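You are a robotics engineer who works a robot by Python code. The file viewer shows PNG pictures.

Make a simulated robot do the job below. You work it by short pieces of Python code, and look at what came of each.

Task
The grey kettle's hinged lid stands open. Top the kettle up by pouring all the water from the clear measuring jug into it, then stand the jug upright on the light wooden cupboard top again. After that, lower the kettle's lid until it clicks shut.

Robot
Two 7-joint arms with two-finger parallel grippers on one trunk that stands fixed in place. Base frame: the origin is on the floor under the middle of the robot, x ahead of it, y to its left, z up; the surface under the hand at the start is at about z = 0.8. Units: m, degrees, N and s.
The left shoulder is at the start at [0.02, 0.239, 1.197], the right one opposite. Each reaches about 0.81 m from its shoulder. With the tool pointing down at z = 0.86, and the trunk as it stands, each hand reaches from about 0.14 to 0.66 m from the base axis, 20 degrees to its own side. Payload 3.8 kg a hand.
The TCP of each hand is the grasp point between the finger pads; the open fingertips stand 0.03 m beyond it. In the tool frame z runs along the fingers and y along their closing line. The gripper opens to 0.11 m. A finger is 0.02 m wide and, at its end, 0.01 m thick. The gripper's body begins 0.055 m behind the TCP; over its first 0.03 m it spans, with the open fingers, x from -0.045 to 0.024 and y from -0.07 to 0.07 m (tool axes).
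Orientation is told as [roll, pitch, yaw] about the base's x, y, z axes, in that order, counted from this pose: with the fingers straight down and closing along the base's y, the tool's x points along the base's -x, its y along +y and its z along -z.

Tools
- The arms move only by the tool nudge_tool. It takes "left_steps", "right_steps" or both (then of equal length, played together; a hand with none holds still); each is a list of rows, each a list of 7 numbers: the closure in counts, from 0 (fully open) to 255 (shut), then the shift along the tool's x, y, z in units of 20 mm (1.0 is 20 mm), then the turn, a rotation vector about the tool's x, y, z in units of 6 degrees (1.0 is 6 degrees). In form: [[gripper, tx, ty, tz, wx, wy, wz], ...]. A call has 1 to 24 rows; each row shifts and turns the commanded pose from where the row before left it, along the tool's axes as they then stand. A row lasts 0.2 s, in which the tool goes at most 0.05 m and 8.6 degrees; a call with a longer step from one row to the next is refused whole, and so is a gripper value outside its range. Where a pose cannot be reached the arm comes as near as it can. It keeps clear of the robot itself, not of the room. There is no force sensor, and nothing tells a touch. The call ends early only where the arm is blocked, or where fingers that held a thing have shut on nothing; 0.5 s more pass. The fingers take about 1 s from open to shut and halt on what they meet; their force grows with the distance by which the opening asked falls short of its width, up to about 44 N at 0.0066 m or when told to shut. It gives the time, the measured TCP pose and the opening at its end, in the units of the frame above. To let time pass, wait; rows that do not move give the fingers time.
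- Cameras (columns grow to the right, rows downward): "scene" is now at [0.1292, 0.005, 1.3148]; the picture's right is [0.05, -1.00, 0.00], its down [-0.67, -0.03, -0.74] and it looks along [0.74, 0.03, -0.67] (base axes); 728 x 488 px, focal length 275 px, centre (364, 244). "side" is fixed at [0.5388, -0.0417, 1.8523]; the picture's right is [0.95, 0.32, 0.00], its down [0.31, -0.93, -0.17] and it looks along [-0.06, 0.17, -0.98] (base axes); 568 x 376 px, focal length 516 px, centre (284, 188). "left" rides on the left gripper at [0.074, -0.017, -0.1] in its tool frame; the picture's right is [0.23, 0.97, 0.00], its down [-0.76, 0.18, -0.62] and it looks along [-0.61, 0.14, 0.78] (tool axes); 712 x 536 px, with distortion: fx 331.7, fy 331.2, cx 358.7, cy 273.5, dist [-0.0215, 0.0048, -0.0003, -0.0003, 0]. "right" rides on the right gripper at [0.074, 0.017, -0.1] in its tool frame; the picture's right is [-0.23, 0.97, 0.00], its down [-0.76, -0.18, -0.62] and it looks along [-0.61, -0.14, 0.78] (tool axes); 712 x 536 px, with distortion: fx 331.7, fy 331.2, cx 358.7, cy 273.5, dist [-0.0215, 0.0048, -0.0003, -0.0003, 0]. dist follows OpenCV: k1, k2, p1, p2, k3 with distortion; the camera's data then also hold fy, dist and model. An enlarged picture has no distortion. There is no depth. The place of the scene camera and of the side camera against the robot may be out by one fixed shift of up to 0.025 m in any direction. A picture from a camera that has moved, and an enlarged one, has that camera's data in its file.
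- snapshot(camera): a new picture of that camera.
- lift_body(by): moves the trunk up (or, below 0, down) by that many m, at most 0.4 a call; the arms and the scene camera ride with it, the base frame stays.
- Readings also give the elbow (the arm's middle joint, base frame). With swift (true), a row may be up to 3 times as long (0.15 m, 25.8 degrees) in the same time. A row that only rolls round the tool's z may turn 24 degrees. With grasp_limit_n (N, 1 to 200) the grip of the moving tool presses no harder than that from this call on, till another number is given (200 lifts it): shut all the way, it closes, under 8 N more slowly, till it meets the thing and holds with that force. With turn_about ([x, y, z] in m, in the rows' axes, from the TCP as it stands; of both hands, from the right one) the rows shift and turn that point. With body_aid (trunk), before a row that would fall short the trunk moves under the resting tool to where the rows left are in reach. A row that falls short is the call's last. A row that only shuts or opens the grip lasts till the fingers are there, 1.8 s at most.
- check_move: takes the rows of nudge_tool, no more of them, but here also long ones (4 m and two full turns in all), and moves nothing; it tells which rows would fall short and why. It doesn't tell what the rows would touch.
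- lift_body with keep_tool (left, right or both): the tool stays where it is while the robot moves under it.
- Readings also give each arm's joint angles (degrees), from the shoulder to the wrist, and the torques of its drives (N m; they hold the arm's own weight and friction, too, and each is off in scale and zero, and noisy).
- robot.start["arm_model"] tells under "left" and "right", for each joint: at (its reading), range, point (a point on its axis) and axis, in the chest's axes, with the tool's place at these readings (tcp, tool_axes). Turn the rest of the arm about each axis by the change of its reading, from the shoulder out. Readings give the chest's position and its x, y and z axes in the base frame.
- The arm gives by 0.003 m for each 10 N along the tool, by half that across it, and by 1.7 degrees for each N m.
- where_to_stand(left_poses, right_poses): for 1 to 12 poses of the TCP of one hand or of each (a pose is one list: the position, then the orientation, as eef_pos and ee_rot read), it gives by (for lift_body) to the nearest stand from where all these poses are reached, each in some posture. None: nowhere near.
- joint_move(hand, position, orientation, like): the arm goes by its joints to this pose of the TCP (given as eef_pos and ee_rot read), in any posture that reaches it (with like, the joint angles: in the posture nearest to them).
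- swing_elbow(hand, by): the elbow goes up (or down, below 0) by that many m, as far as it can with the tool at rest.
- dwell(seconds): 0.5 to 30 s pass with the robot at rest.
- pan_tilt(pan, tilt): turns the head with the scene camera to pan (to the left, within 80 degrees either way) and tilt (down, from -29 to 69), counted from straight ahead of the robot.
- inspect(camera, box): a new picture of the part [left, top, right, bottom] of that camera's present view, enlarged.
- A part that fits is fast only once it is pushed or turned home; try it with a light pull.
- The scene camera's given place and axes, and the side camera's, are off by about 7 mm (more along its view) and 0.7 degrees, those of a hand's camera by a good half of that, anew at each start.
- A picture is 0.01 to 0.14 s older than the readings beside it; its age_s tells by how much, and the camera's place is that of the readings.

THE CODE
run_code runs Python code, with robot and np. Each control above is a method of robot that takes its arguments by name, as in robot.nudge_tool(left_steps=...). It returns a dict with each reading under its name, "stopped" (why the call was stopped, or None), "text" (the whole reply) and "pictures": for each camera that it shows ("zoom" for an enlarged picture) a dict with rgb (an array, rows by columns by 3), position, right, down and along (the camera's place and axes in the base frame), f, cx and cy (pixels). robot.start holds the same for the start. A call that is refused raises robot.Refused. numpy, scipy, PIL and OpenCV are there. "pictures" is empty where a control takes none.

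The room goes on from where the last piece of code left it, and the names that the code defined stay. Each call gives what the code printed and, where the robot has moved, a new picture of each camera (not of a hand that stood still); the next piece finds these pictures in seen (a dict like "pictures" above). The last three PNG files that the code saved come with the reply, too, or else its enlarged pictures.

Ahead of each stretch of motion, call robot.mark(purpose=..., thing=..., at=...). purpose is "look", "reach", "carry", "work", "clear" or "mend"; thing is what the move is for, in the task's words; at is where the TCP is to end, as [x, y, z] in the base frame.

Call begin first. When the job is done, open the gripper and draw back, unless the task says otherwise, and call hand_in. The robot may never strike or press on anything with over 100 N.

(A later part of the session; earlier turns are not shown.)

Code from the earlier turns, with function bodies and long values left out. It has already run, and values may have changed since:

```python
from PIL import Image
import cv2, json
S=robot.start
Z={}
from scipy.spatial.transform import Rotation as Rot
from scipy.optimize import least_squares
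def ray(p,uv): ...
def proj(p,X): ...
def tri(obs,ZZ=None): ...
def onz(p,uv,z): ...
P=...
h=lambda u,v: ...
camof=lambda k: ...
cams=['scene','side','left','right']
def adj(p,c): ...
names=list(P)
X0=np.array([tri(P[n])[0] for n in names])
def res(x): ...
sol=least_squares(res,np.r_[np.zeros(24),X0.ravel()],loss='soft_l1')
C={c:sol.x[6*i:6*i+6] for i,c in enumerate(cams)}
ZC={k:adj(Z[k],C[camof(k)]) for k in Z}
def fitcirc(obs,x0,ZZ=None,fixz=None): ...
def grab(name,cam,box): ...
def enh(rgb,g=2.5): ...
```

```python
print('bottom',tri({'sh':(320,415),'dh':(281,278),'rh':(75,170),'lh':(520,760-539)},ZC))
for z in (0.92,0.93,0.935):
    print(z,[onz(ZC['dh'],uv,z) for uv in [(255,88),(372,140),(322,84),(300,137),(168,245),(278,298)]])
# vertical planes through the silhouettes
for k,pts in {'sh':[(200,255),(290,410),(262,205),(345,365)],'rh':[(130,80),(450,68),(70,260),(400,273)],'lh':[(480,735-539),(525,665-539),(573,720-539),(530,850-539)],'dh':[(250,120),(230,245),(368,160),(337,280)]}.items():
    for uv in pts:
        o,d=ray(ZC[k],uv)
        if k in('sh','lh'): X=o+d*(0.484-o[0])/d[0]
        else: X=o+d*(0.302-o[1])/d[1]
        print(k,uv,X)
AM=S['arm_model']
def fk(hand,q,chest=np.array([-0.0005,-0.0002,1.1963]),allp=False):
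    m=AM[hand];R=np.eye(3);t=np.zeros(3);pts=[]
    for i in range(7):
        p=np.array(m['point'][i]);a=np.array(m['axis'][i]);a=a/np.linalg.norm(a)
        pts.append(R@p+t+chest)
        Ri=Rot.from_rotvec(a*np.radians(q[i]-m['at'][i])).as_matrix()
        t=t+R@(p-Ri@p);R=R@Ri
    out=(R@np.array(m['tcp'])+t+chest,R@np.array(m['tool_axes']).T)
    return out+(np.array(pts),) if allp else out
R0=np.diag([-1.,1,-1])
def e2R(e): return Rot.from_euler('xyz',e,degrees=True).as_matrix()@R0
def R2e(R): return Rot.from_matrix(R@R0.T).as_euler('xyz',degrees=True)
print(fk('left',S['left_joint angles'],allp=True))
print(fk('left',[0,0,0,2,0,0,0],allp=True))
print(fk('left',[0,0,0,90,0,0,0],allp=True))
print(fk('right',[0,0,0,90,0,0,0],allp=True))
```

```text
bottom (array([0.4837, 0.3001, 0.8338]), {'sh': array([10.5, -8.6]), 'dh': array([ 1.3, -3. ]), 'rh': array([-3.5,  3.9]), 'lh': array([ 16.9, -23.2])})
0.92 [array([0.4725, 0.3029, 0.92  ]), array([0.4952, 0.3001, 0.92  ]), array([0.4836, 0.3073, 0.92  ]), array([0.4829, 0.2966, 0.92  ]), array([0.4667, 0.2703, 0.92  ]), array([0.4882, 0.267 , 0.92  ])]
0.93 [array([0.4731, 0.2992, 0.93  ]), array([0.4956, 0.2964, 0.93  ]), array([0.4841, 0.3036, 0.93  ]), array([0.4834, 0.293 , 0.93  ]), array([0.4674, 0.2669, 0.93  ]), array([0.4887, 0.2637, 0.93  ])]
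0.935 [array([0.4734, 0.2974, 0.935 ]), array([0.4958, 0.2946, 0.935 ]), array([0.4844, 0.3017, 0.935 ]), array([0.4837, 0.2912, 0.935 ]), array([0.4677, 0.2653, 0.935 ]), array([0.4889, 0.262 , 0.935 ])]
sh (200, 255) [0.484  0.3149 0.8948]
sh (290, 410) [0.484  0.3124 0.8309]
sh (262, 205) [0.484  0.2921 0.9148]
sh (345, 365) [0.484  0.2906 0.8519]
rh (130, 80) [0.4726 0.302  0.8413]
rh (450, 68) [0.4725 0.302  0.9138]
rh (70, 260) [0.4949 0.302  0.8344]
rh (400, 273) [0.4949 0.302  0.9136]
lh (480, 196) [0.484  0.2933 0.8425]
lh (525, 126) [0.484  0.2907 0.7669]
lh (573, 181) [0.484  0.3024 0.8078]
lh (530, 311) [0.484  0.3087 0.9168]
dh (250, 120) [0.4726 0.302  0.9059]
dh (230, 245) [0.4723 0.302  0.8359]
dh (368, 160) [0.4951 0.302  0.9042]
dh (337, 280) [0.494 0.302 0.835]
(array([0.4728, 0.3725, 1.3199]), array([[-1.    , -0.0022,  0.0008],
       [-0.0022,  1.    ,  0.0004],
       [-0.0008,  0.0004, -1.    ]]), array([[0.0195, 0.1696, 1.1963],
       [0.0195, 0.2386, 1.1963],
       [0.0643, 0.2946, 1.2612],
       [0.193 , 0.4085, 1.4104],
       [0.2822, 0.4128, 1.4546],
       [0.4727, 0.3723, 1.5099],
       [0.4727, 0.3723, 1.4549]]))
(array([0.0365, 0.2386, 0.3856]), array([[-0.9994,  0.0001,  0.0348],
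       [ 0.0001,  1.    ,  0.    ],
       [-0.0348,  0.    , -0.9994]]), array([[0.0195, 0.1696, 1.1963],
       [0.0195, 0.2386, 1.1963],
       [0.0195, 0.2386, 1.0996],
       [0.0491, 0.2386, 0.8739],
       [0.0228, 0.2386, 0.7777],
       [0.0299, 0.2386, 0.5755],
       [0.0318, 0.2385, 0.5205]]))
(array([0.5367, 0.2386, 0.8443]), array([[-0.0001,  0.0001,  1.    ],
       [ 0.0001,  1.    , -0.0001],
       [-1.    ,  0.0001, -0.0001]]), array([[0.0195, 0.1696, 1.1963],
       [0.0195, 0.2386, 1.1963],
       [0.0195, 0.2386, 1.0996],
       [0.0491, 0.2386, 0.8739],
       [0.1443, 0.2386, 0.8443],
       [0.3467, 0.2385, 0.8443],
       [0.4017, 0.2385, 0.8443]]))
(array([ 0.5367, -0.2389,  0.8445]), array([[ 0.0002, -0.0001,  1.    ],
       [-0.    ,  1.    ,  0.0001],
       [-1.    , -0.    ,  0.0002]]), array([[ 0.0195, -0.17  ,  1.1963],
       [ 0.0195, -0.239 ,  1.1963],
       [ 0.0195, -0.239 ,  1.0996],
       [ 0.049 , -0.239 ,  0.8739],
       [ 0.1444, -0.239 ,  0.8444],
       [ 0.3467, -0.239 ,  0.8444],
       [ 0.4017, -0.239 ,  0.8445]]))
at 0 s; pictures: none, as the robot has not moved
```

```python
print('lid near',tri({'sk2':(402,136),'lk':(6,340),'dk':(243,183)},ZC))
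print('lid far',tri({'sk2':(417,50),'lk':(85,510),'dk':(393,225),'rk':(370,503)},ZC))
print('plug near',tri({'sk2':(385,150),'lk':(44,350)},ZC))
print('plug far',tri({'sk2':(402,69),'lk':(103,503)},ZC))
print('hinge near',tri({'sk2':(452,362),'lk':(190,300),'rk':(286,312)},ZC))
print('hinge far',tri({'sk2':(456,326),'lk':(203,350),'rk':(286,360)},ZC))
def Rz(a): return Rot.from_euler('z',a,degrees=True).as_matrix()
def Rax(ax,a): return Rot.from_rotvec(np.array(ax,float)/np.linalg.norm(ax)*np.radians(a)).as_matrix()
def rows_from(p,R,poses,grips):
    rows=[]
    if np.isscalar(grips): grips=[grips]*len(poses)
    for (p2,R2),g in zip(poses,grips):
        rows.append([float(g)]+list(R.T@(p2-p)/0.02)+list(np.degrees(Rot.from_matrix(R.T@R2).as_rotvec())/6))
        p,R=p2,R2
    return [[float(v) for v in r] for r in rows]
JC=np.array([0.471,0.208,0.8]);yaw=-7.7
LIP=np.array([0.4614,0.1377,0.946]);KC=np.array([0.649,0.091,1.011])
ax=Rz(yaw)@[1,0,0];back=Rz(yaw)@[0,1,0]
pL=np.array(S['left_eef_pos']);RL=e2R(S['left_ee_rot'])
for pitch in (15,20,25):
    G=np.array([0.4837,0.302,0.892]);RG=e2R([0,-(90-pitch),yaw])
    def pour(th,lip):
        Rt=Rax(ax,th);return lip+Rt@(G-LIP),Rt@RG
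    poses=[(G-0.08*RG[:,2],RG),(G,RG),(G+[0,0,0.15],RG),pour(45,KC+0.04*back+[0,0,0.08]),pour(65,KC+0.025*back+[0,0,0.04]),pour(90,KC+0.025*back+[0,0,0.025]),pour(120,KC+0.035*back+[0,0,0.025])]
    r=robot.check_move(left_steps=rows_from(pL,RL,poses,0));print(pitch,RG[:,2],r['text'])
print(r.keys())
```

```text
lid near (array([0.6031, 0.0451, 1.1197]), {'sk2': array([-3.3, -0. ]), 'lk': array([-6.6, -7.5]), 'dk': array([5. , 0.9])})
lid far (array([0.685 , 0.0454, 1.1196]), {'sk2': array([-1.1, -4.5]), 'lk': array([ 0.6, -1.6]), 'dk': array([2.5, 6.6]), 'rk': array([ 4.9, -6. ])})
plug near (array([0.6126, 0.0506, 1.111 ]), {'sk2': array([ 0.8, -1.3]), 'lk': array([ 1.4, -0.8])})
plug far (array([0.6841, 0.0497, 1.1129]), {'sk2': array([ 2.6, -4.9]), 'lk': array([ 4.7, -2.9])})
hinge near (array([0.6372, 0.0304, 1.0106]), {'sk2': array([-2.3,  4.4]), 'lk': array([-3.8,  2.4]), 'rk': array([ 0.5, -0.1])})
hinge far (array([0.6647, 0.0295, 1.0113]), {'sk2': array([-0.3,  3.8]), 'lk': array([-2.9,  3.2]), 'rk': array([ 1.3, -1.3])})
15 [ 0.9572 -0.1294 -0.2588] left hand would fall short: row 1, 2, 3, 6, 7 (row 1: joint 1 at its end (1 is at the shoulder); short by 0.019 m and 3.0 degrees; another posture of the arm reaches the last pose; with body_aid the robot looks for a place from which the rows are in reach)
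20 [ 0.9312 -0.1259 -0.342 ] left hand would fall short: row 1, 2, 6, 7 (row 1: joint 1 at its end (1 is at the shoulder); short by 0.006 m and 1.0 degrees; another posture of the arm reaches the last pose; with body_aid the robot looks for a place from which the rows are in reach)
25 [ 0.8981 -0.1214 -0.4226] left hand would fall short: row 2, 5, 6, 7 (row 2: joint 1, 2 at its end (1 is at the shoulder); short by 0.04 m and 0.0 degrees; another posture of the arm reaches the last pose; with body_aid the robot looks for a place from which the rows are in reach)
dict_keys(['stopped', 'text', 'left hand would fall short', 'pictures'])
at 0 s; pictures: scene, side
```

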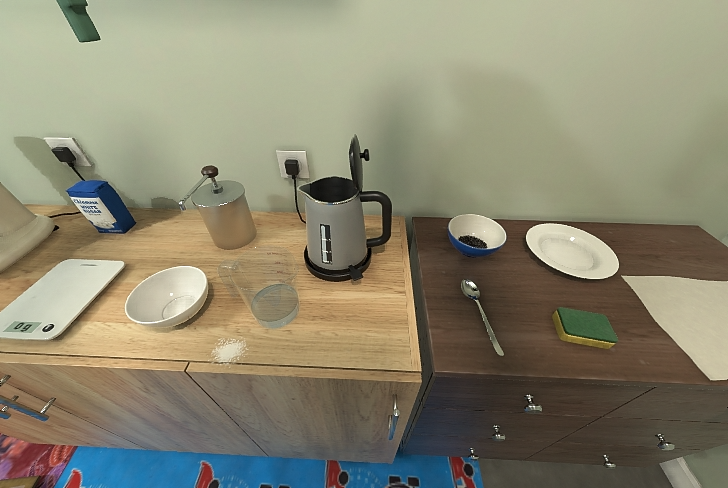

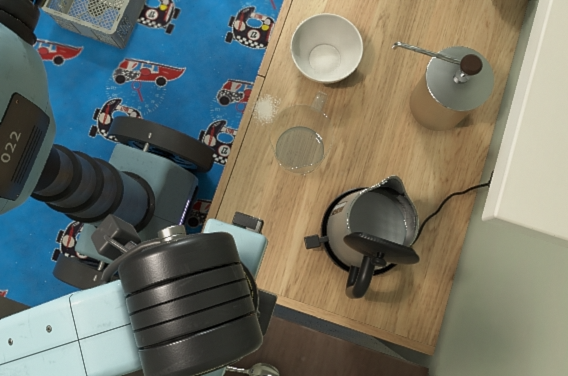

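```python
def ik(hand,p,R,q0,w=0.002,wc=0.0,chest=np.array([-0.0005,-0.0002,1.1963])):
    rg=np.array(AM[hand]['range']);mid=rg.mean(1);hw=(rg[:,1]-rg[:,0])/2
    def r(q):
        pp,RR=fk(hand,q,chest)
        return np.r_[(pp-p)*10,Rot.from_matrix(RR.T@R).as_rotvec()*2,np.radians(q-q0)*w*10,wc*((q-mid)/hw)**4]
    s=least_squares(r,np.clip(q0,rg[:,0]+3.01,rg[:,1]-3.01),bounds=(rg[:,0]+3,rg[:,1]-3))
    return s.x,np.linalg.norm(s.fun[:6])
np.set_printoptions(precision=3)
pitch=20
for up,seed in ((0,[-10,25,0,90,0,0,0]),(0,[-10,25,0,90,-90,20,90]),(0,[-10,25,0,90,90,20,-90]),(1,[-10,25,0,90,-90,0,-90]),(1,[-10,25,0,90,90,0,90])):
    G=np.array([0.4837,0.302,0.892]);RG=e2R([0,-(90-pitch),yaw])@Rz(180*up)
    poses=[(G-0.09*RG[:,2]+[0,0,0.03],RG),(G,RG),(G+[0,0,0.08],RG),(G+[0.05,0,0.15],RG),pour(25,KC+0.04*back+[-0.08,0,0.09]),pour(45,KC+0.04*back+[0,0,0.08]),pour(65,KC+0.025*back+[0,0,0.04]),pour(90,KC+0.025*back+[0,0,0.025]),pour(105,KC+0.03*back+[0,0,0.025]),pour(120,KC+0.035*back+[0,0,0.025])]
    q=np.array(seed,float);print(up,seed)
    for p,R in poses:
        q,e=ik('left',p,R,q,wc=0.01);pts=fk('left',q,allp=True)[2]
        print(np.round(q),round(e,3),'elbow',pts[3],'wrist',pts[5])
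```

```text
0 [-10, 25, 0, 90, 0, 0, 0]
[-22.  32.   8. 136.  20. -42.  16.] 0.0 elbow [-0.054  0.415  0.935] wrist [0.223 0.337 1.018]
[ -6.  27.  -3. 115.  17. -35.  11.] 0.0 elbow [0.018 0.385 0.908] wrist [0.307 0.326 0.957]
[ -1.  31.  -1. 125.  20. -49.  15.] 0.0 elbow [0.043 0.404 0.919] wrist [0.307 0.326 1.037]
[ 16.  32.  -4. 120.  25. -60.  15.] 0.0 elbow [0.122 0.409 0.941] wrist [0.357 0.326 1.107]
[ 38.  33. -16. 111.  16. -68.   1.] 0.0 elbow [0.209 0.409 0.996] wrist [0.417 0.299 1.181]
[ 55.  28. -28.  92.   8. -64. -13.] 0.0 elbow [0.272 0.377 1.049] wrist [0.492 0.263 1.216]
[ 57.  25. -38.  94.  -5. -67. -19.] 0.0 elbow [0.283 0.361 1.054] wrist [0.484 0.199 1.206]
[ 63.  22. -50.  94. -16. -71. -30.] 0.0 elbow [0.302 0.337 1.072] wrist [0.474 0.129 1.202]
[ 66.  19. -57.  92. -22. -72. -38.] 0.0 elbow [0.312 0.321 1.084] wrist [0.469 0.092 1.193]
[ 68.  17. -64.  90. -27. -72. -45.] 0.0 elbow [0.318 0.305 1.091] wrist [0.464 0.058 1.174]
0 [-10, 25, 0, 90, -90, 20, 90]
[-18.  71. -16. 136. -17. -41.  80.] 0.001 elbow [0.012 0.54  1.08 ] wrist [0.223 0.337 1.018]
[  5.  55. -32. 115. -12. -34.  67.] 0.0 elbow [0.062 0.493 1.   ] wrist [0.307 0.326 0.957]
[ 12.  63. -32. 125.   1. -42.  64.] 0.0 elbow [0.078 0.518 1.044] wrist [0.307 0.326 1.037]
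[ 30.  61. -35. 121.  18. -48.  52.] 0.0 elbow [0.127 0.511 1.059] wrist [0.357 0.326 1.107]
[ 53.  52. -44. 111.  20. -60.  26.] 0.0 elbow [0.201 0.482 1.084] wrist [0.417 0.299 1.181]
[ 68.  41. -53.  92.  15. -60.   7.] 0.0 elbow [0.267 0.431 1.114] wrist [0.492 0.263 1.216]
[ 71.  36. -61.  94.   3. -67.  -0.] 0.0 elbow [0.286 0.407 1.12 ] wrist [0.484 0.199 1.206]
[ 77.  29. -71.  94.  -7. -74. -14.] 0.0 elbow [0.31  0.371 1.14 ] wrist [0.474 0.129 1.202]
[ 80.  25. -77.  92. -12. -77. -22.] 0.0 elbow [0.321 0.348 1.151] wrist [0.469 0.092 1.193]
[ 82.  21. -83.  90. -16. -78. -30.] 0.0 elbow [0.329 0.324 1.158] wrist [0.464 0.058 1.174]
0 [-10, 25, 0, 90, 90, 20, -90]
[-15.  73. -20. 136. 161.  42. -96.] 0.001 elbow [0.02  0.545 1.091] wrist [0.223 0.337 1.018]
[  14.   61.  -45.  115.  161.   36. -100.] 0.001 elbow [0.082 0.509 1.03 ] wrist [0.307 0.326 0.957]
[  95.   70. -130.  125.  161.   48.  -68.] 0.009 elbow [0.155 0.533 1.19 ] wrist [0.306 0.326 1.036]
[ 116.   63. -144.  119.  161.   41.  -57.] 0.206 elbow [0.177 0.517 1.246] wrist [0.354 0.338 1.085]
[ 122.   54. -144.  108.  161.   40.  -73.] 0.515 elbow [0.204 0.491 1.281] wrist [0.414 0.338 1.133]
[ 121.   41. -144.   90.  161.   34.  -82.] 0.64 elbow [0.252 0.435 1.307] wrist [0.493 0.323 1.17 ]
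[  64.   33.  -59.   92.  161.   64. -169.] 0.473 elbow [0.281 0.392 1.083] wrist [0.486 0.186 1.152]
[  84.   32.  -90.   92.  161.   72. -169.] 0.473 elbow [0.308 0.382 1.166] wrist [0.48  0.138 1.148]
[  95.   27. -107.   90.  161.   75. -169.] 0.532 elbow [0.32  0.358 1.212] wrist [0.479 0.116 1.138]
[ 102.   20. -121.   88.  161.   77. -169.] 0.607 elbow [0.328 0.324 1.247] wrist [0.479 0.099 1.121]
1 [-10, 25, 0, 90, -90, 0, -90]
[-17.  72. -17. 136. -17. -41. -99.] 0.001 elbow [0.015 0.542 1.083] wrist [0.223 0.337 1.018]
[   6.   55.  -33.  115.  -13.  -34. -112.] 0.0 elbow [0.064 0.494 1.003] wrist [0.307 0.326 0.957]
[  13.   64.  -33.  125.    0.  -42. -115.] 0.0 elbow [0.08  0.52  1.048] wrist [0.307 0.326 1.037]
[  31.   62.  -37.  120.   18.  -47. -127.] 0.0 elbow [0.128 0.514 1.064] wrist [0.357 0.326 1.107]
[  55.   54.  -47.  111.   20.  -59. -152.] 0.0 elbow [0.201 0.486 1.094] wrist [0.417 0.299 1.181]
[  72.   43.  -60.   92.   16.  -59. -168.] 0.0 elbow [0.265 0.44  1.133] wrist [0.492 0.263 1.216]
[  82.   39.  -77.   94.    7.  -66. -169.] 0.0 elbow [0.286 0.42  1.167] wrist [0.484 0.199 1.206]
[ 102.   30. -106.   94.    7.  -74. -169.] 0.0 elbow [0.309 0.373 1.251] wrist [0.474 0.129 1.202]
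[ 112.   20. -122.   92.   11.  -77. -169.] 0.0 elbow [0.314 0.324 1.3  ] wrist [0.469 0.092 1.193]
[ 119.    8. -136.   90.   15.  -79. -169.] 0.0 elbow [0.312 0.261 1.333] wrist [0.464 0.058 1.174]
1 [-10, 25, 0, 90, 90, 0, 90]
[-15.  73. -20. 136. 161.  42.  84.] 0.001 elbow [0.02  0.545 1.091] wrist [0.223 0.337 1.018]
[ 14.  61. -45. 115. 161.  36.  80.] 0.001 elbow [0.082 0.509 1.03 ] wrist [0.307 0.326 0.957]
[  95.   70. -130.  125.  161.   48.  112.] 0.009 elbow [0.154 0.533 1.19 ] wrist [0.307 0.326 1.036]
[ 116.   63. -144.  119.  161.   41.  123.] 0.206 elbow [0.176 0.517 1.246] wrist [0.354 0.338 1.085]
[ 122.   54. -144.  108.  161.   40.  107.] 0.515 elbow [0.204 0.491 1.281] wrist [0.414 0.338 1.133]
[ 121.   41. -144.   90.  161.   34.   98.] 0.64 elbow [0.252 0.435 1.307] wrist [0.493 0.323 1.171]
[ 46.  -7.  -0.  94. 161.  59. -59.] 0.008 elbow [0.271 0.201 0.996] wrist [0.484 0.198 1.206]
[ 46.  -5. -14.  94. 149.  57. -64.] 0.0 elbow [0.271 0.203 0.995] wrist [0.474 0.129 1.202]
[ 47.  -4. -22.  92. 143.  56. -68.] 0.0 elbow [0.273 0.206 0.998] wrist [0.469 0.092 1.193]
[ 48.  -3. -30.  90. 137.  55. -72.] 0.0 elbow [0.275 0.209 0.999] wrist [0.464 0.058 1.174]
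at 0 s; pictures: none, as the robot has not moved
```

```python
G=np.array([0.4837,0.302,0.892]);RG=e2R([0,-70,yaw])
q0=np.array(S['left_joint angles'])
for pre in ([0.40,0.315,1.01],[0.41,0.315,1.04]):
  for seed in ([-10,35,0,120,20,-50,15],[-15,50,0,130,20,-50,30]):
    q1,e=ik('left',np.array(pre),RG,np.array(seed,float),wc=0.01);print(pre,np.round(q1),e)
    for s in np.linspace(0,1,9):
        p,R,pts=fk('left',q0+(q1-q0)*s,allp=True);print('  ',p,R[:,2],'elbow',pts[3])
```

```text
[0.4, 0.315, 1.01] [-17.  36.  12. 141.  26. -52.  17.] 0.05715273649382995
   [0.473 0.372 1.32 ] [ 0.001  0.    -1.   ] elbow [0.193 0.409 1.41 ]
   [0.458 0.469 1.258] [ 0.046  0.081 -0.996] elbow [0.16  0.469 1.375]
   [0.435 0.537 1.185] [ 0.091  0.143 -0.986] elbow [0.122 0.517 1.326]
   [0.413 0.571 1.106] [ 0.159  0.175 -0.972] elbow [0.085 0.548 1.266]
   [0.398 0.568 1.031] [ 0.268  0.168 -0.949] elbow [0.05  0.561 1.199]
   [0.394 0.53  0.974] [ 0.421  0.119 -0.899] elbow [0.019 0.555 1.128]
   [0.399 0.466 0.946] [ 0.604  0.033 -0.797] elbow [-0.004  0.531  1.059]
   [0.405 0.389 0.957] [ 0.787 -0.067 -0.613] elbow [-0.02   0.489  0.995]
   [0.404 0.317 1.008] [ 0.931 -0.138 -0.337] elbow [-0.027  0.433  0.941]
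[0.4, 0.315, 1.01] [-19.  46.   9. 141.  20. -47.  31.] 0.057207080547019895
   [0.473 0.372 1.32 ] [ 0.001  0.    -1.   ] elbow [0.193 0.409 1.41 ]
   [0.463 0.466 1.259] [ 0.048  0.114 -0.992] elbow [0.163 0.464 1.379]
   [0.444 0.534 1.189] [ 0.093  0.207 -0.974] elbow [0.13  0.509 1.336]
   [0.426 0.571 1.114] [ 0.164  0.265 -0.95 ] elbow [0.096 0.541 1.283]
   [0.412 0.573 1.044] [ 0.277  0.274 -0.921] elbow [0.063 0.558 1.224]
   [0.407 0.54  0.987] [ 0.433  0.227 -0.872] elbow [0.033 0.56  1.16 ]
   [0.409 0.477 0.957] [ 0.617  0.125 -0.777] elbow [0.008 0.546 1.097]
   [0.411 0.397 0.962] [ 0.797 -0.011 -0.604] elbow [-0.012  0.518  1.035]
   [0.404 0.317 1.008] [ 0.931 -0.138 -0.337] elbow [-0.025  0.475  0.98 ]
[0.41, 0.315, 1.04] [-10.  39.  12. 141.  30. -57.  19.] 0.09610429366553551
   [0.473 0.372 1.32 ] [ 0.001  0.    -1.   ] elbow [0.193 0.409 1.41 ]
   [0.455 0.466 1.266] [ 0.048  0.08  -0.996] elbow [0.158 0.468 1.378]
   [0.432 0.532 1.199] [ 0.095  0.14  -0.986] elbow [0.12  0.515 1.332]
   [0.412 0.565 1.126] [ 0.165  0.171 -0.971] elbow [0.084 0.546 1.274]
   [0.401 0.563 1.057] [ 0.274  0.166 -0.947] elbow [0.053 0.56  1.208]
   [0.401 0.528 1.003] [ 0.425  0.121 -0.897] elbow [0.027 0.557 1.138]
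   [0.409 0.467 0.977] [ 0.606  0.039 -0.794] elbow [0.011 0.536 1.068]
   [0.418 0.392 0.988] [ 0.788 -0.063 -0.612] elbow [0.003 0.498 1.003]
   [0.417 0.318 1.037] [ 0.929 -0.148 -0.339] elbow [0.004 0.445 0.948]
[0.41, 0.315, 1.04] [-13.  50.   9. 141.  25. -52.  32.] 0.09615039240112859
   [0.473 0.372 1.32 ] [ 0.001  0.    -1.   ] elbow [0.193 0.409 1.41 ]
   [0.461 0.462 1.266] [ 0.051  0.111 -0.993] elbow [0.162 0.462 1.382]
   [0.443 0.527 1.203] [ 0.1    0.2   -0.975] elbow [0.129 0.506 1.342]
   [0.426 0.563 1.135] [ 0.173  0.255 -0.951] elbow [0.096 0.538 1.292]
   [0.416 0.566 1.07 ] [ 0.286  0.266 -0.921] elbow [0.066 0.557 1.235]
   [0.415 0.535 1.018] [ 0.441  0.223 -0.869] elbow [0.04  0.561 1.173]
   [0.419 0.476 0.989] [ 0.622  0.126 -0.773] elbow [0.02 0.55 1.11]
   [0.424 0.399 0.994] [ 0.798 -0.01  -0.602] elbow [0.007 0.526 1.048]
   [0.417 0.318 1.037] [ 0.929 -0.148 -0.339] elbow [0.002 0.489 0.991]
at 0 s; pictures: none, as the robot has not moved
```

```python
pre=np.array([0.42,0.345,1.0]);Rpre=e2R([0,-55,yaw])
q1,e=ik('left',pre,Rpre,np.array([-10,42,5,130,25,-45,20.]),wc=0.01);print(q1,e)
assert e<0.005
robot.mark(purpose='reach',thing='clear measuring jug',at=[float(v) for v in G])
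r=robot.joint_move(hand='left',position=pre.tolist(),orientation=[0,-55,yaw],like=q1.tolist())
print(r['text'])
```

```text
[ -8.476  51.919   8.667 135.454  37.587 -64.155  25.62 ] 0.00016510613187932646
time: 3.4
left_eef_pos: [0.4202, 0.3438, 0.9992]
left_ee_rot: [-0.2, -54.9, -7.5]
left_width: 0.1098
left_joint angles: [-10.7, 60.5, 6.0, 135.5, 36.5, -58.5, 34.1]
left_joint torques: [5.64, 12.51, 4.12, 1.86, -0.43, 0.6, 0.0]
left_elbow: [0.023, 0.5204, 1.0387]
right_eef_pos: [0.4781, -0.0812, 1.3744]
right_ee_rot: [0.1, 0.0, 0.0]
right_width: 0.11
right_joint angles: [135.6, 0.7, -113.3, 35.6, -45.5, 115.0, -144.5]
right_joint torques: [14.23, 2.12, 2.89, -3.91, 0.11, 0.25, -0.15]
right_elbow: [0.2558, -0.2129, 1.4206]
trunk travel left (down, up): [-0.293, 0.277]
chest position: [0.0011, -0.0001, 1.1974]
chest axes: [[1.0, 0.0, 0.0], [0.0, 1.0, -0.0001], [0.0, 0.0001, 1.0]]
head pan, tilt: [2.6, 41.9]
at 3 s; pictures: scene, left, side
```

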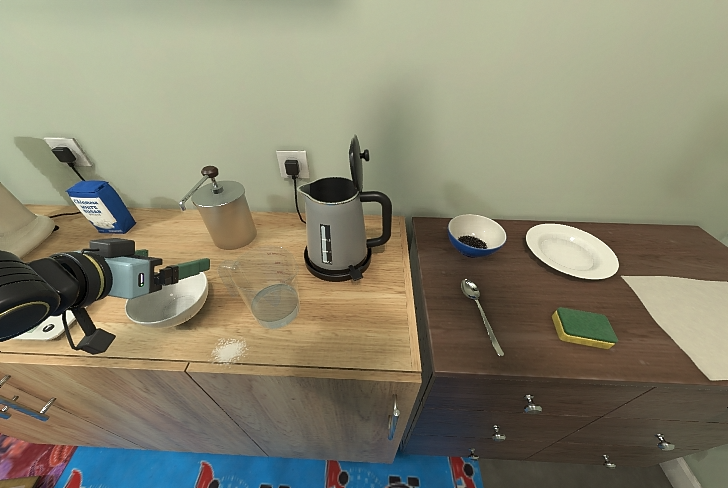

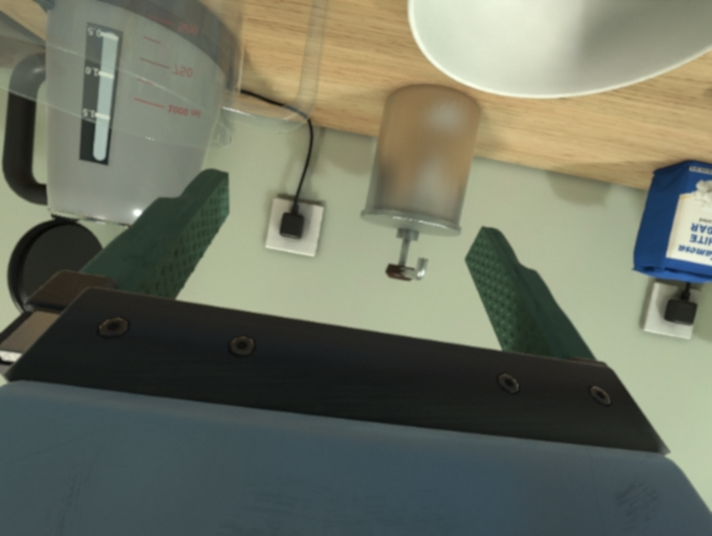

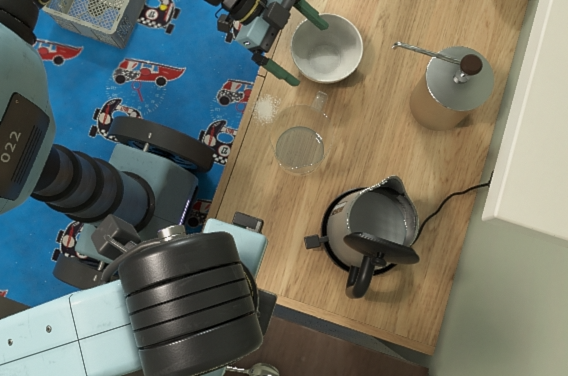

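```python
last=r
def pose(hand,r=None):
    r=r or last
    return np.array(r[hand+'_eef_pos'],float),e2R(r[hand+'_ee_rot'])
def corr(p,cam):
    c=C[cam].copy()
    if cam in('left','right'):
        B0=np.array([Z[cam][a] for a in('right','down','along')]).T;B1=np.array([p[a] for a in('right','down','along')]).T
        M=B1@B0.T;c=np.r_[M@c[:3],M@c[3:]]
    return adj(p,c)
def grab(name,cam,box):
    Z[name]=robot.inspect(camera=cam,box=box)['pictures']['zoom'];ZC[name]=corr(Z[name],cam);return ZC[name]
def circ(c,r,n=48): 
    t=np.linspace(0,2*np.pi,n);return np.array(c)+np.c_[r*np.cos(t),r*np.sin(t),0*t]
def over(p,pts,e=False,col=(255,0,0)):
    im=(enh(p['rgb']) if e else p['rgb']).copy()
    for uv in proj(p,pts):
        if np.all(np.abs(uv)<5000): cv2.circle(im,(int(round(uv[0])),int(round(uv[1]))),2,col,-1)
    return im
jugpts=np.vstack([circ([.4706,.2076,.946],.059),circ([.471,.208,.8],.049),LIP,[[.4837,.302,z] for z in np.arange(.83,.931,.01)]])
p,R=pose('left')
toolpts=np.array([[x,y,0.03] for x in(-.01,.01) for y in(-.065,-.055,.055,.065)]+[[0.074,-0.017,-0.1],[0.104,-0.017,-0.114]]+[[x,y,z] for x in(-.045,.024) for y in(-.07,.07) for z in(-.055,-.085)])
tp=p+toolpts@R.T
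Image.fromarray(over(grab('l2','left',[130,0,380,190]),jugpts,True)).save('a.png')
Image.fromarray(over(grab('s4','scene',[40,225,250,365]),tp)).save('b.png')
Image.fromarray(over(grab('d4','side',[200,0,360,110]),tp)).save('c.png')
```

```text
at 3 s; pictures: a.png, b.png, c.png
```

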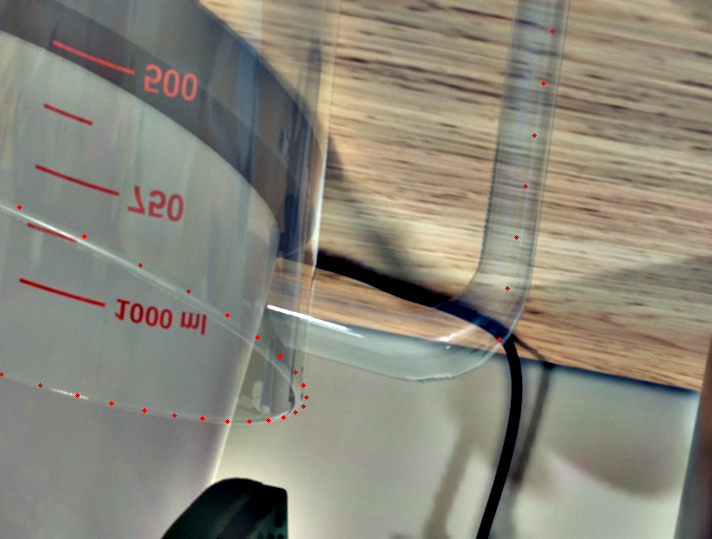

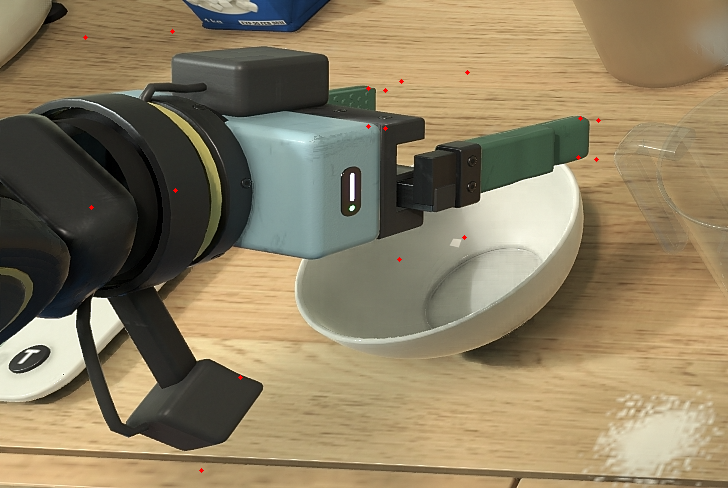

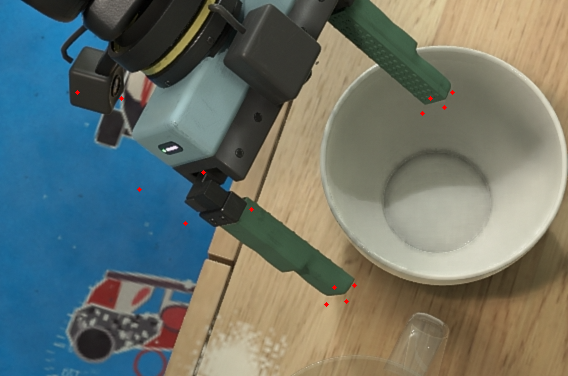

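```python
for nm,o in {'rail':{'s4':(424,118),'d4':(241,179)},'tip':{'s4':(581,116),'d4':(353,280)},'box':{'s4':(329,57),'d4':(292,82)},'carr':{'s4':(481,147),'d4':(231,224)}}.items():
    X,e=tri(o,ZC);print(nm,np.round(R.T@(X-p),4),e)
```

```text
rail [-0.024 -0.053 -0.058] {'s4': array([-1.6, -0. ]), 'd4': array([0.1, 1.1])}
tip [-0.011 -0.055  0.029] {'s4': array([-3.6, -0.1]), 'd4': array([0.2, 3.1])}
box [-0.045 -0.009 -0.063] {'s4': array([-14. ,  -0.5]), 'd4': array([2. , 9.3])}
carr [-0.012 -0.07  -0.047] {'s4': array([-0.4, -0. ]), 'd4': array([-0. ,  0.3])}
at 3 s; pictures: none, as the robot has not moved
```

```python
from scipy.interpolate import PchipInterpolator
def path(wps,n,ts=None,ease=True):
    Ps=np.array([w[0] for w in wps]);Rb=wps[0][1]
    V=np.array([Rot.from_matrix(w[1]@Rb.T).as_rotvec() for w in wps])
    if ts is None:
        d=np.linalg.norm(np.diff(Ps,axis=0),axis=1)+0.1*np.linalg.norm(np.diff(V,axis=0),axis=1)
        ts=np.r_[0,np.cumsum(d)]
    ts=np.array(ts,float)/ts[-1]
    s=np.arange(1,n+1)/n
    if ease: s=0.25*s+0.75*(3*s**2-2*s**3)
    fp=PchipInterpolator(ts,Ps);fv=PchipInterpolator(ts,V)
    return [(fp(t),Rot.from_rotvec(fv(t)).as_matrix()@Rb) for t in s]
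def brief(r,hand):
    print('t',r['time'],'stopped',r['stopped'])
    for k in('eef_pos','ee_rot','width','joint angles','joint torques','elbow'): print(k,r[hand+'_'+k])
    print('chest',r['chest position'])
H=np.array([0.4837,0.3012,0.894]);G=H-0.008*RG[:,2]
cmdL=(pre,Rpre)
p,R=pose('left')
ps=path([(p,R),(np.array([0.417,0.318,0.945]),e2R([0,-64,yaw])),(G-0.05*RG[:,2],RG),(G,RG)],14,ts=[0,.3,.58,1])
gr=np.minimum(181,np.linspace(30,420,14))
rows=rows_from(p,R,ps,gr)
c=robot.check_move(left_steps=rows);print(c['text'])
print(c['left hand would fall short'])
if 'row' not in str(c['left hand would fall short']).replace('no row',''):
    robot.mark(purpose='reach',thing='clear measuring jug',at=G.tolist())
    last=robot.nudge_tool(left_steps=rows);brief(last,'left');print(G)
```

```text
every row is in reach
Traceback (most recent call last):
  File "code16", line 25, in <module>
    print(c['left hand would fall short'])
          ~^^^^^^^^^^^^^^^^^^^^^^^^^^^^^^
KeyError: 'left hand would fall short'
at 3 s; pictures: scene, side
```

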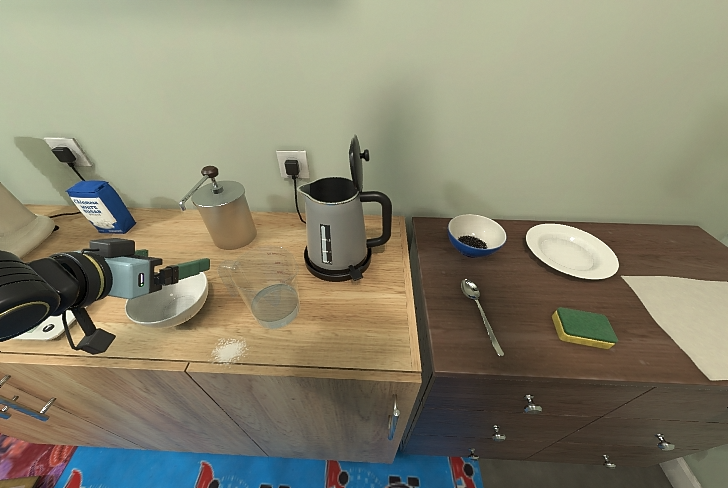

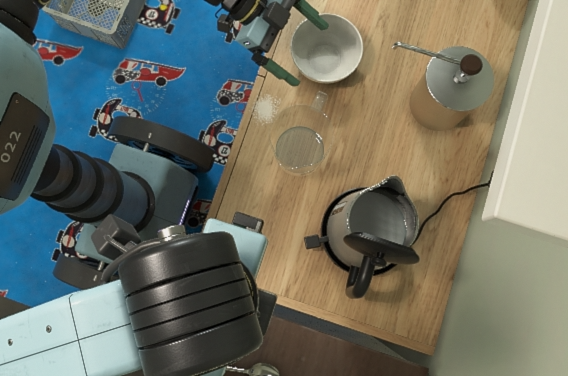

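```python
poses=[ps[4],ps[7],(G,RG),(G+[0,0,0.08],RG),(G+[0.04,0,0.15],RG),pour(25,KC+0.04*back+[-0.1,0,0.09]),pour(45,KC+0.04*back+[0,0,0.08]),pour(65,KC+0.025*back+[0,0,0.04]),pour(90,KC+0.025*back+[0,0,0.025]),pour(120,KC+0.035*back+[0,0,0.025])]
c=robot.check_move(left_steps=rows_from(p,R,poses,181));print(c['text'])
assert c['text'].startswith('every')
gr=np.minimum(181,60*np.arange(1,15))
rows=rows_from(p,R,ps,gr)
robot.mark(purpose='reach',thing='clear measuring jug',at=G.tolist())
last=robot.nudge_tool(left_steps=rows);brief(last,'left');print(np.round(G,4).tolist())
```

```text
every row is in reach
t 6.6 stopped None
eef_pos [0.4776, 0.3038, 0.8996]
ee_rot [0.4, -69.9, -8.2]
width 0.0326
joint angles [-6.3, 36.7, -9.2, 116.8, 9.0, -33.9, 27.5]
joint torques [6.04, 8.06, 3.03, 3.77, -0.25, 0.76, -0.01]
elbow [0.0216, 0.4279, 0.9341]
chest [0.0012, -0.0002, 1.1974]
[0.4763, 0.3022, 0.8967]
at 7 s; pictures: scene, left, side
```

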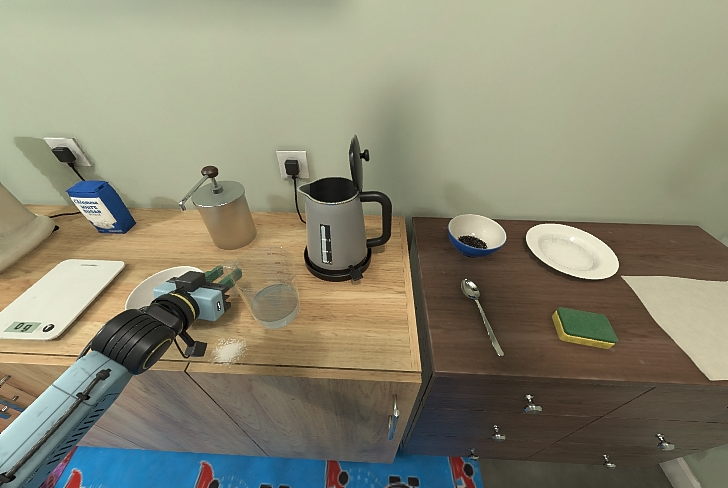

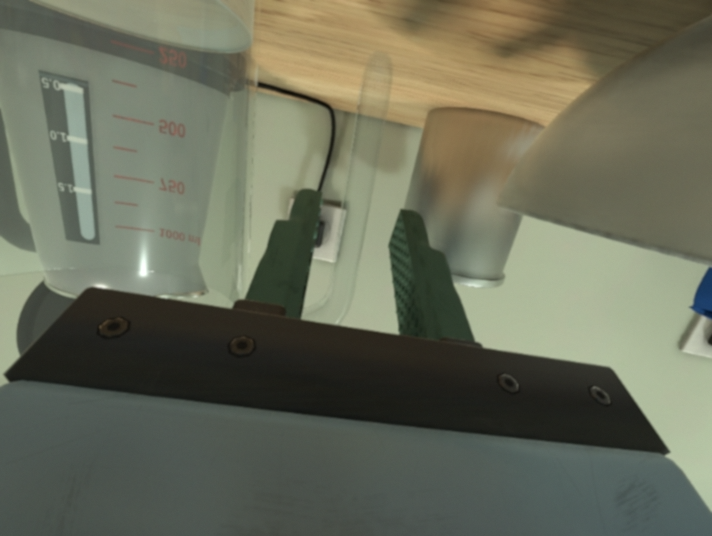

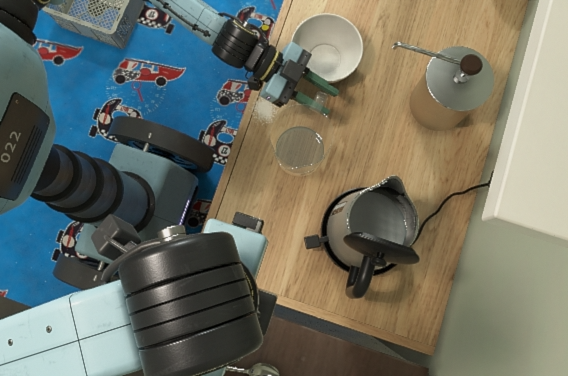

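```python
p,R=pose('left')
ctr=p+np.array([[x,0,0.008+0.364*x] for x in np.arange(-.03,.061,.01)])@R.T
Image.fromarray(over(grab('l3','left',[220,40,520,340]),ctr,True)).save('a.png')
Image.fromarray(over(grab('s5','scene',[170,230,320,340]),jugpts)).save('b.png')
Image.fromarray(over(grab('d5','side',[255,60,365,140]),jugpts)).save('c.png')
```

```text
at 7 s; pictures: a.png, b.png, c.png
```

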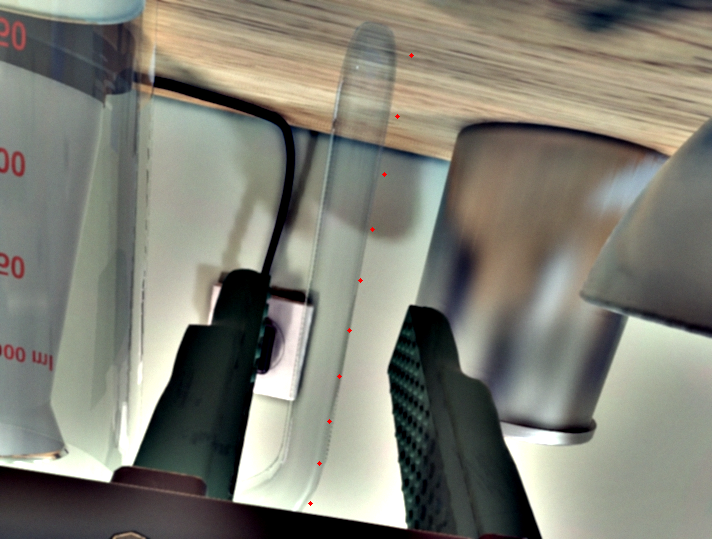

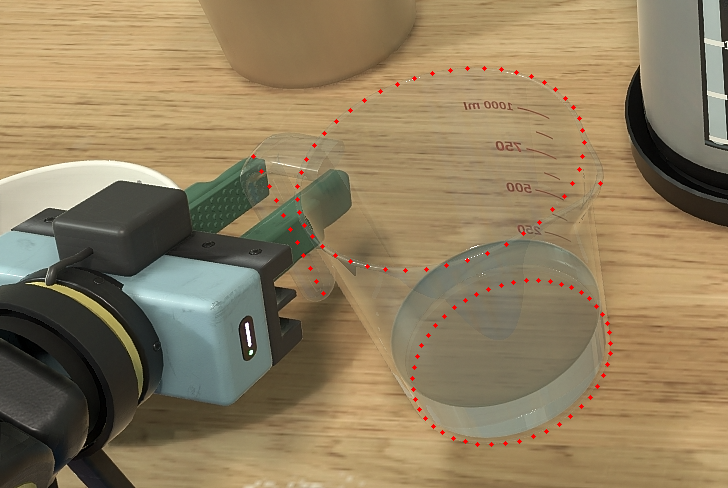

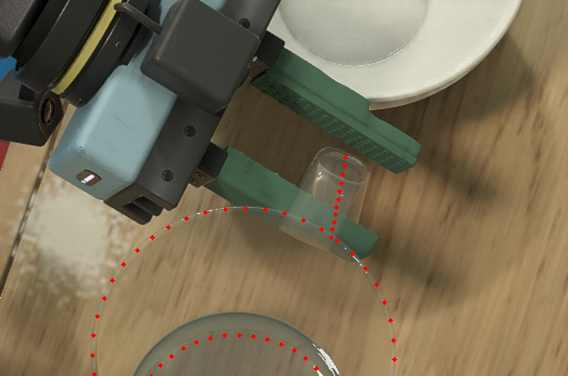

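```python
robot.mark(purpose='reach',thing='clear measuring jug',at=G.tolist())
last=robot.nudge_tool(left_steps=[[200,0.08,-0.14,0,0,0,0],[225,0,0,0,0,0,0],[255,0,0,0,0,0,0]]);brief(last,'left')
pG,RGm=pose('left')
grab('l4','left',[0,0,520,340]);grab('s6','scene',[170,230,320,340]);grab('d6','side',[245,80,365,185])
Image.fromarray(over(ZC['l4'],jugpts)).save('a.png')
Image.fromarray(over(ZC['s6'],jugpts)).save('b.png')
Image.fromarray(over(ZC['d6'],jugpts)).save('c.png')
```

```text
t 7.4 stopped None
eef_pos [0.4773, 0.2997, 0.8982]
ee_rot [-1.6, -70.1, -6.3]
width 0.0101
joint angles [-6.5, 36.2, -9.2, 117.1, 9.0, -33.8, 27.7]
joint torques [4.81, 9.5, 3.3, 2.99, -0.9, 0.46, -0.33]
elbow [0.019, 0.4252, 0.9332]
chest [0.0008, -0.0004, 1.1974]
at 7 s; pictures: scene, left, side, a.png, b.png, c.png
```

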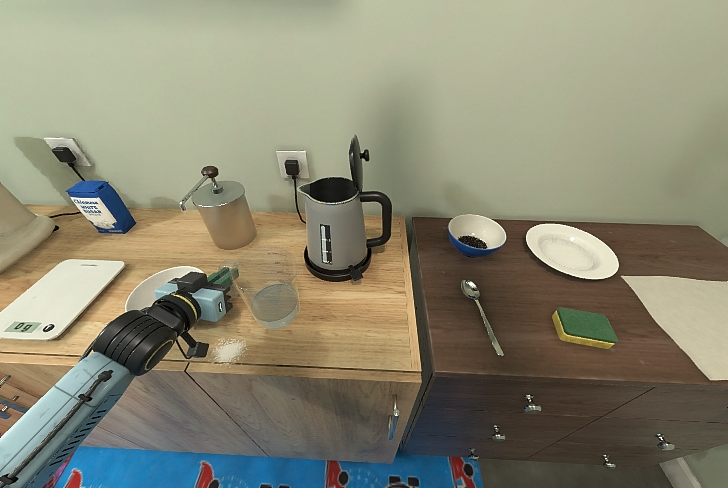

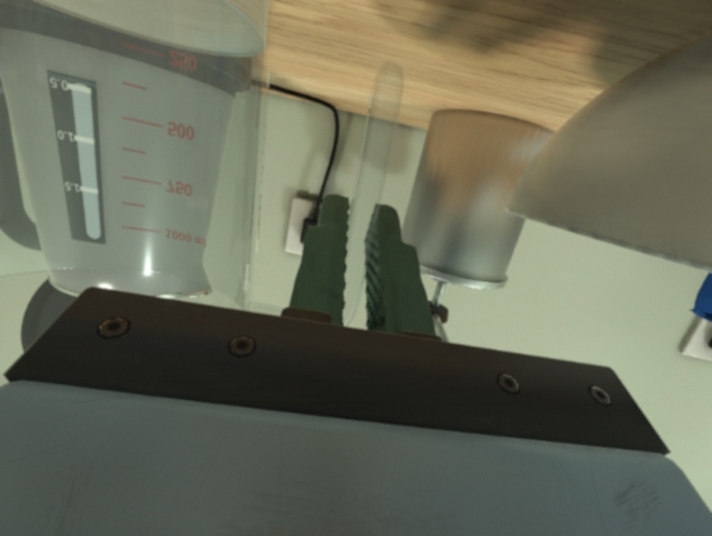

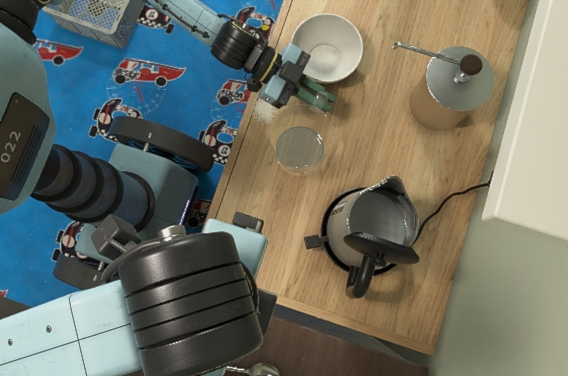

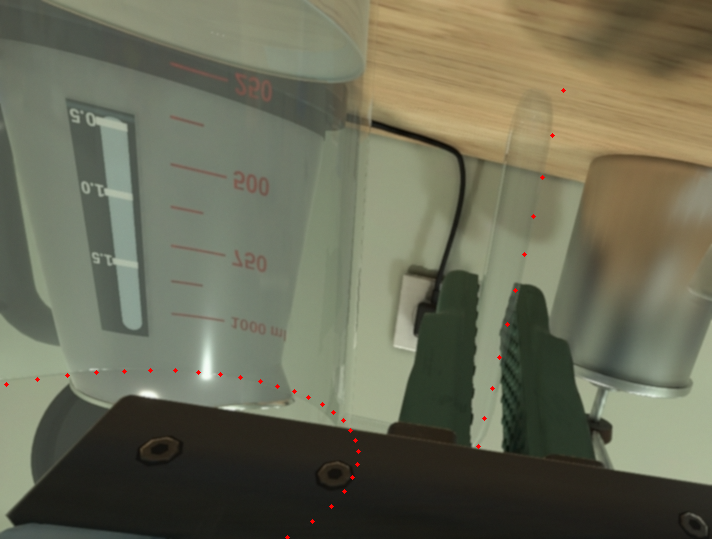

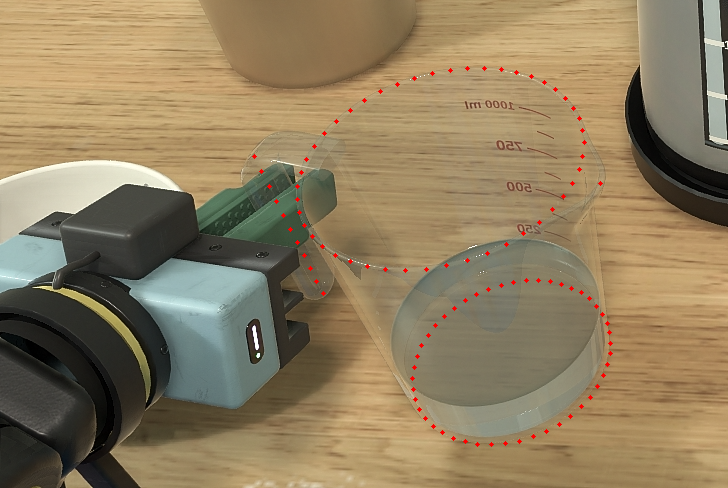

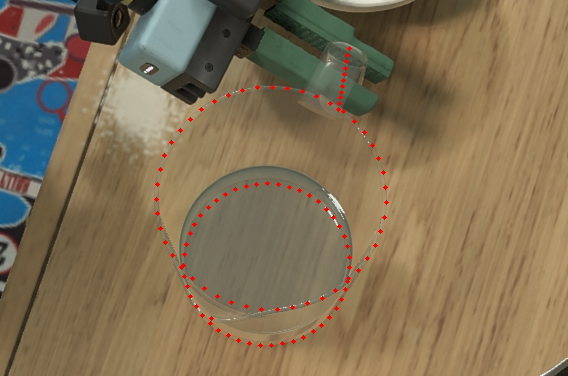

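```python
p,R=pose('left')
tgt=p+[0.025,0,0.12]
ps=path([(p,R),(p+[0.002,0,0.03],R),(tgt,R)],9)
robot.mark(purpose='carry',thing='clear measuring jug',at=tgt.tolist())
last=robot.nudge_tool(left_steps=rows_from(p,R,ps,255));brief(last,'left');print(tgt)
def carried(pts):
    p,R=pose('left');return p+((pts-pG)@RGm)@R.T
grab('l5','left',[0,0,520,340]);grab('s7','scene',[140,170,320,300]);grab('d7','side',[255,55,385,170])
Image.fromarray(over(ZC['l5'],carried(jugpts))).save('a.png')
Image.fromarray(over(ZC['s7'],carried(jugpts))).save('b.png')
Image.fromarray(over(ZC['d7'],carried(jugpts))).save('c.png')
```

```text
t 9.6 stopped None
eef_pos [0.4994, 0.3004, 1.017]
ee_rot [0.7, -70.1, -8.5]
width 0.0093
joint angles [8.0, 43.6, -9.3, 125.9, 19.6, -52.6, 29.5]
joint torques [9.48, 9.19, 4.82, 3.41, -0.6, 1.5, 0.23]
elbow [0.0812, 0.4576, 0.9659]
chest [0.0013, -0.0004, 1.1961]
[0.502 0.3   1.018]
at 10 s; pictures: scene, left, side, a.png, b.png, c.png
```

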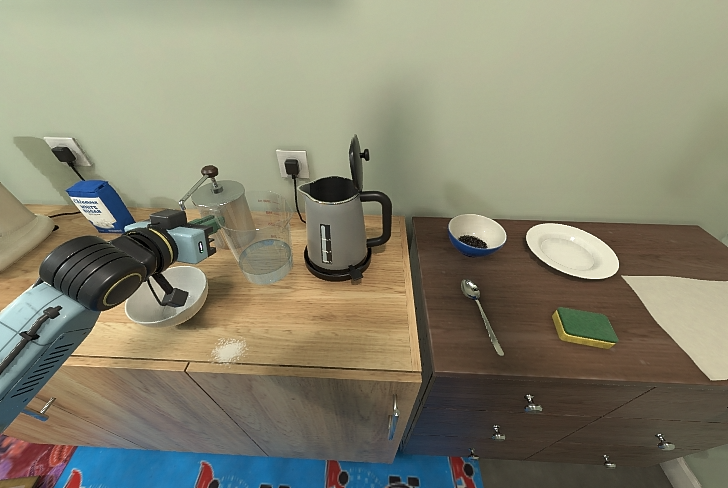

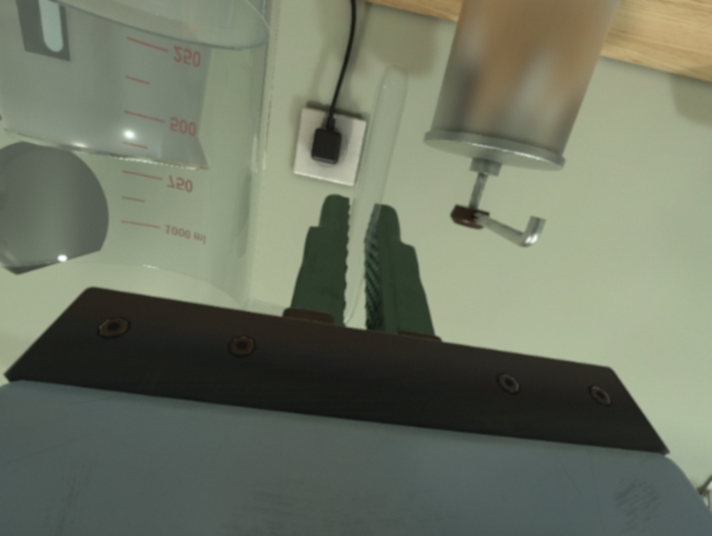

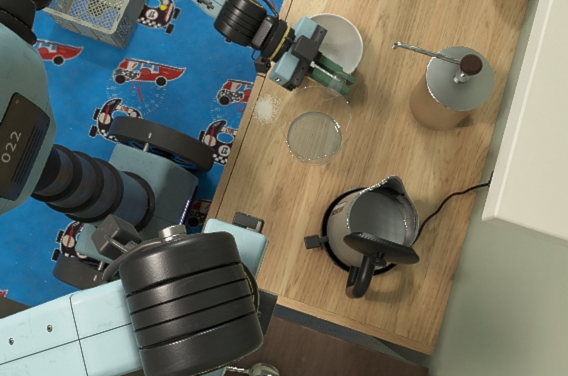

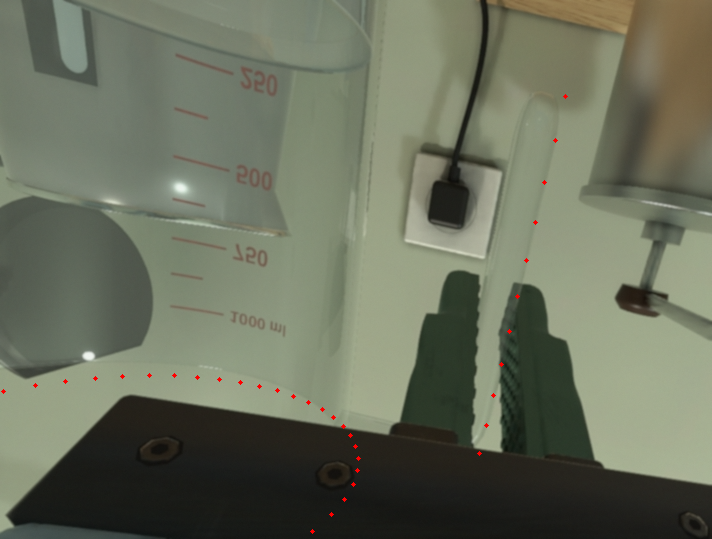

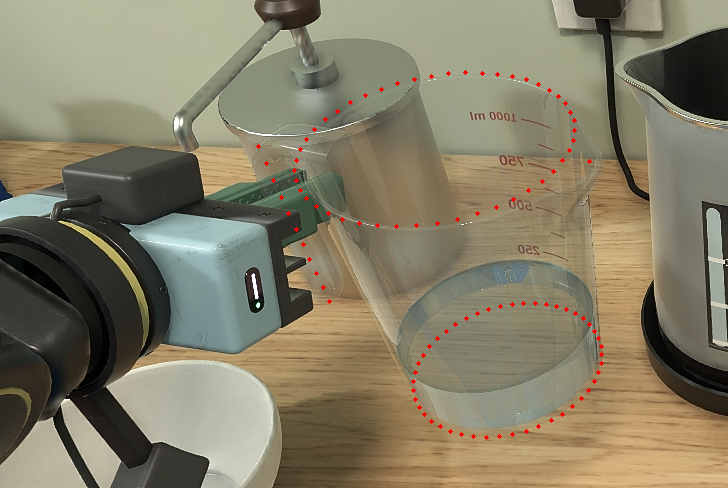

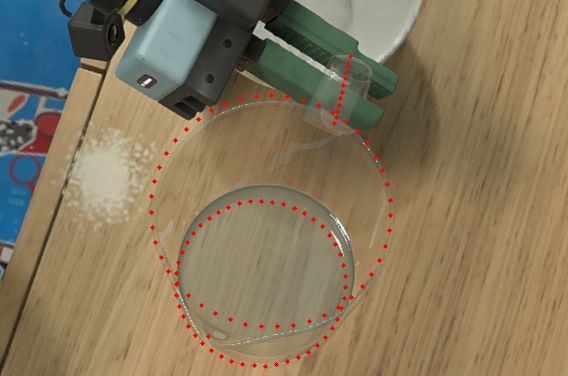

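```python
np.set_printoptions(precision=4)
lipm,e=tri({'s7':(602,166),'d7':(218,344)},ZC);print(lipm,e,carried(LIP))
print(fitcirc({'s7':[(330,208),(400,227),(450,226),(340,113),(400,85),(470,75),(530,84)],'d7':[(151,205),(180,138),(270,101),(355,135),(391,210)]},[.49,.2,1.06,.059]),carried(np.array([.4706,.2076,.946])))
# jug model: u toward the spout, v across, w up
gx,gy,gz=np.meshgrid(np.arange(-.06,.0601,.002),np.arange(-.06,.0601,.002),np.arange(.004,.146,.002),indexing='ij')
ins=np.hypot(gx,gy)<0.0475+0.0095*gz/0.146
U,W=gx[ins],gz[ins];print('total',ins.sum()*8e-3,'water',(W<0.034).sum()*8e-3)
for th in range(50,101,5):
    t=np.radians(th);hh=lambda u,w:w*np.cos(t)-u*np.sin(t)
    print(th,round((hh(U,W)<hh(0.070,0.146)).sum()*8e-3),round((hh(U,W)<hh(0.057,0.146)).sum()*8e-3))
Image.fromarray(enh(grab('s8','scene',[250,185,310,275])['rgb'])).save('a.png')
Image.fromarray(enh(grab('r8','right',[540,0,712,160])['rgb'])).save('b.png')
```

```text
[0.4888 0.1357 1.056 ] {'s7': array([-2.5, -0.3]), 'd7': array([-0.3,  2.1])} [0.4833 0.1378 1.0626]
(array([0.493 , 0.2062, 1.0623, 0.059 ]), np.float64(0.002500486808643461)) [0.4926 0.2077 1.0635]
total 1223.96 water 223.16
50 481 614
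55 362 509
60 251 394
65 156 288
70 80 192
75 26 112
80 1 47
85 0 4
90 0 0
95 0 0
100 0 0
at 10 s; pictures: a.png, b.png
```

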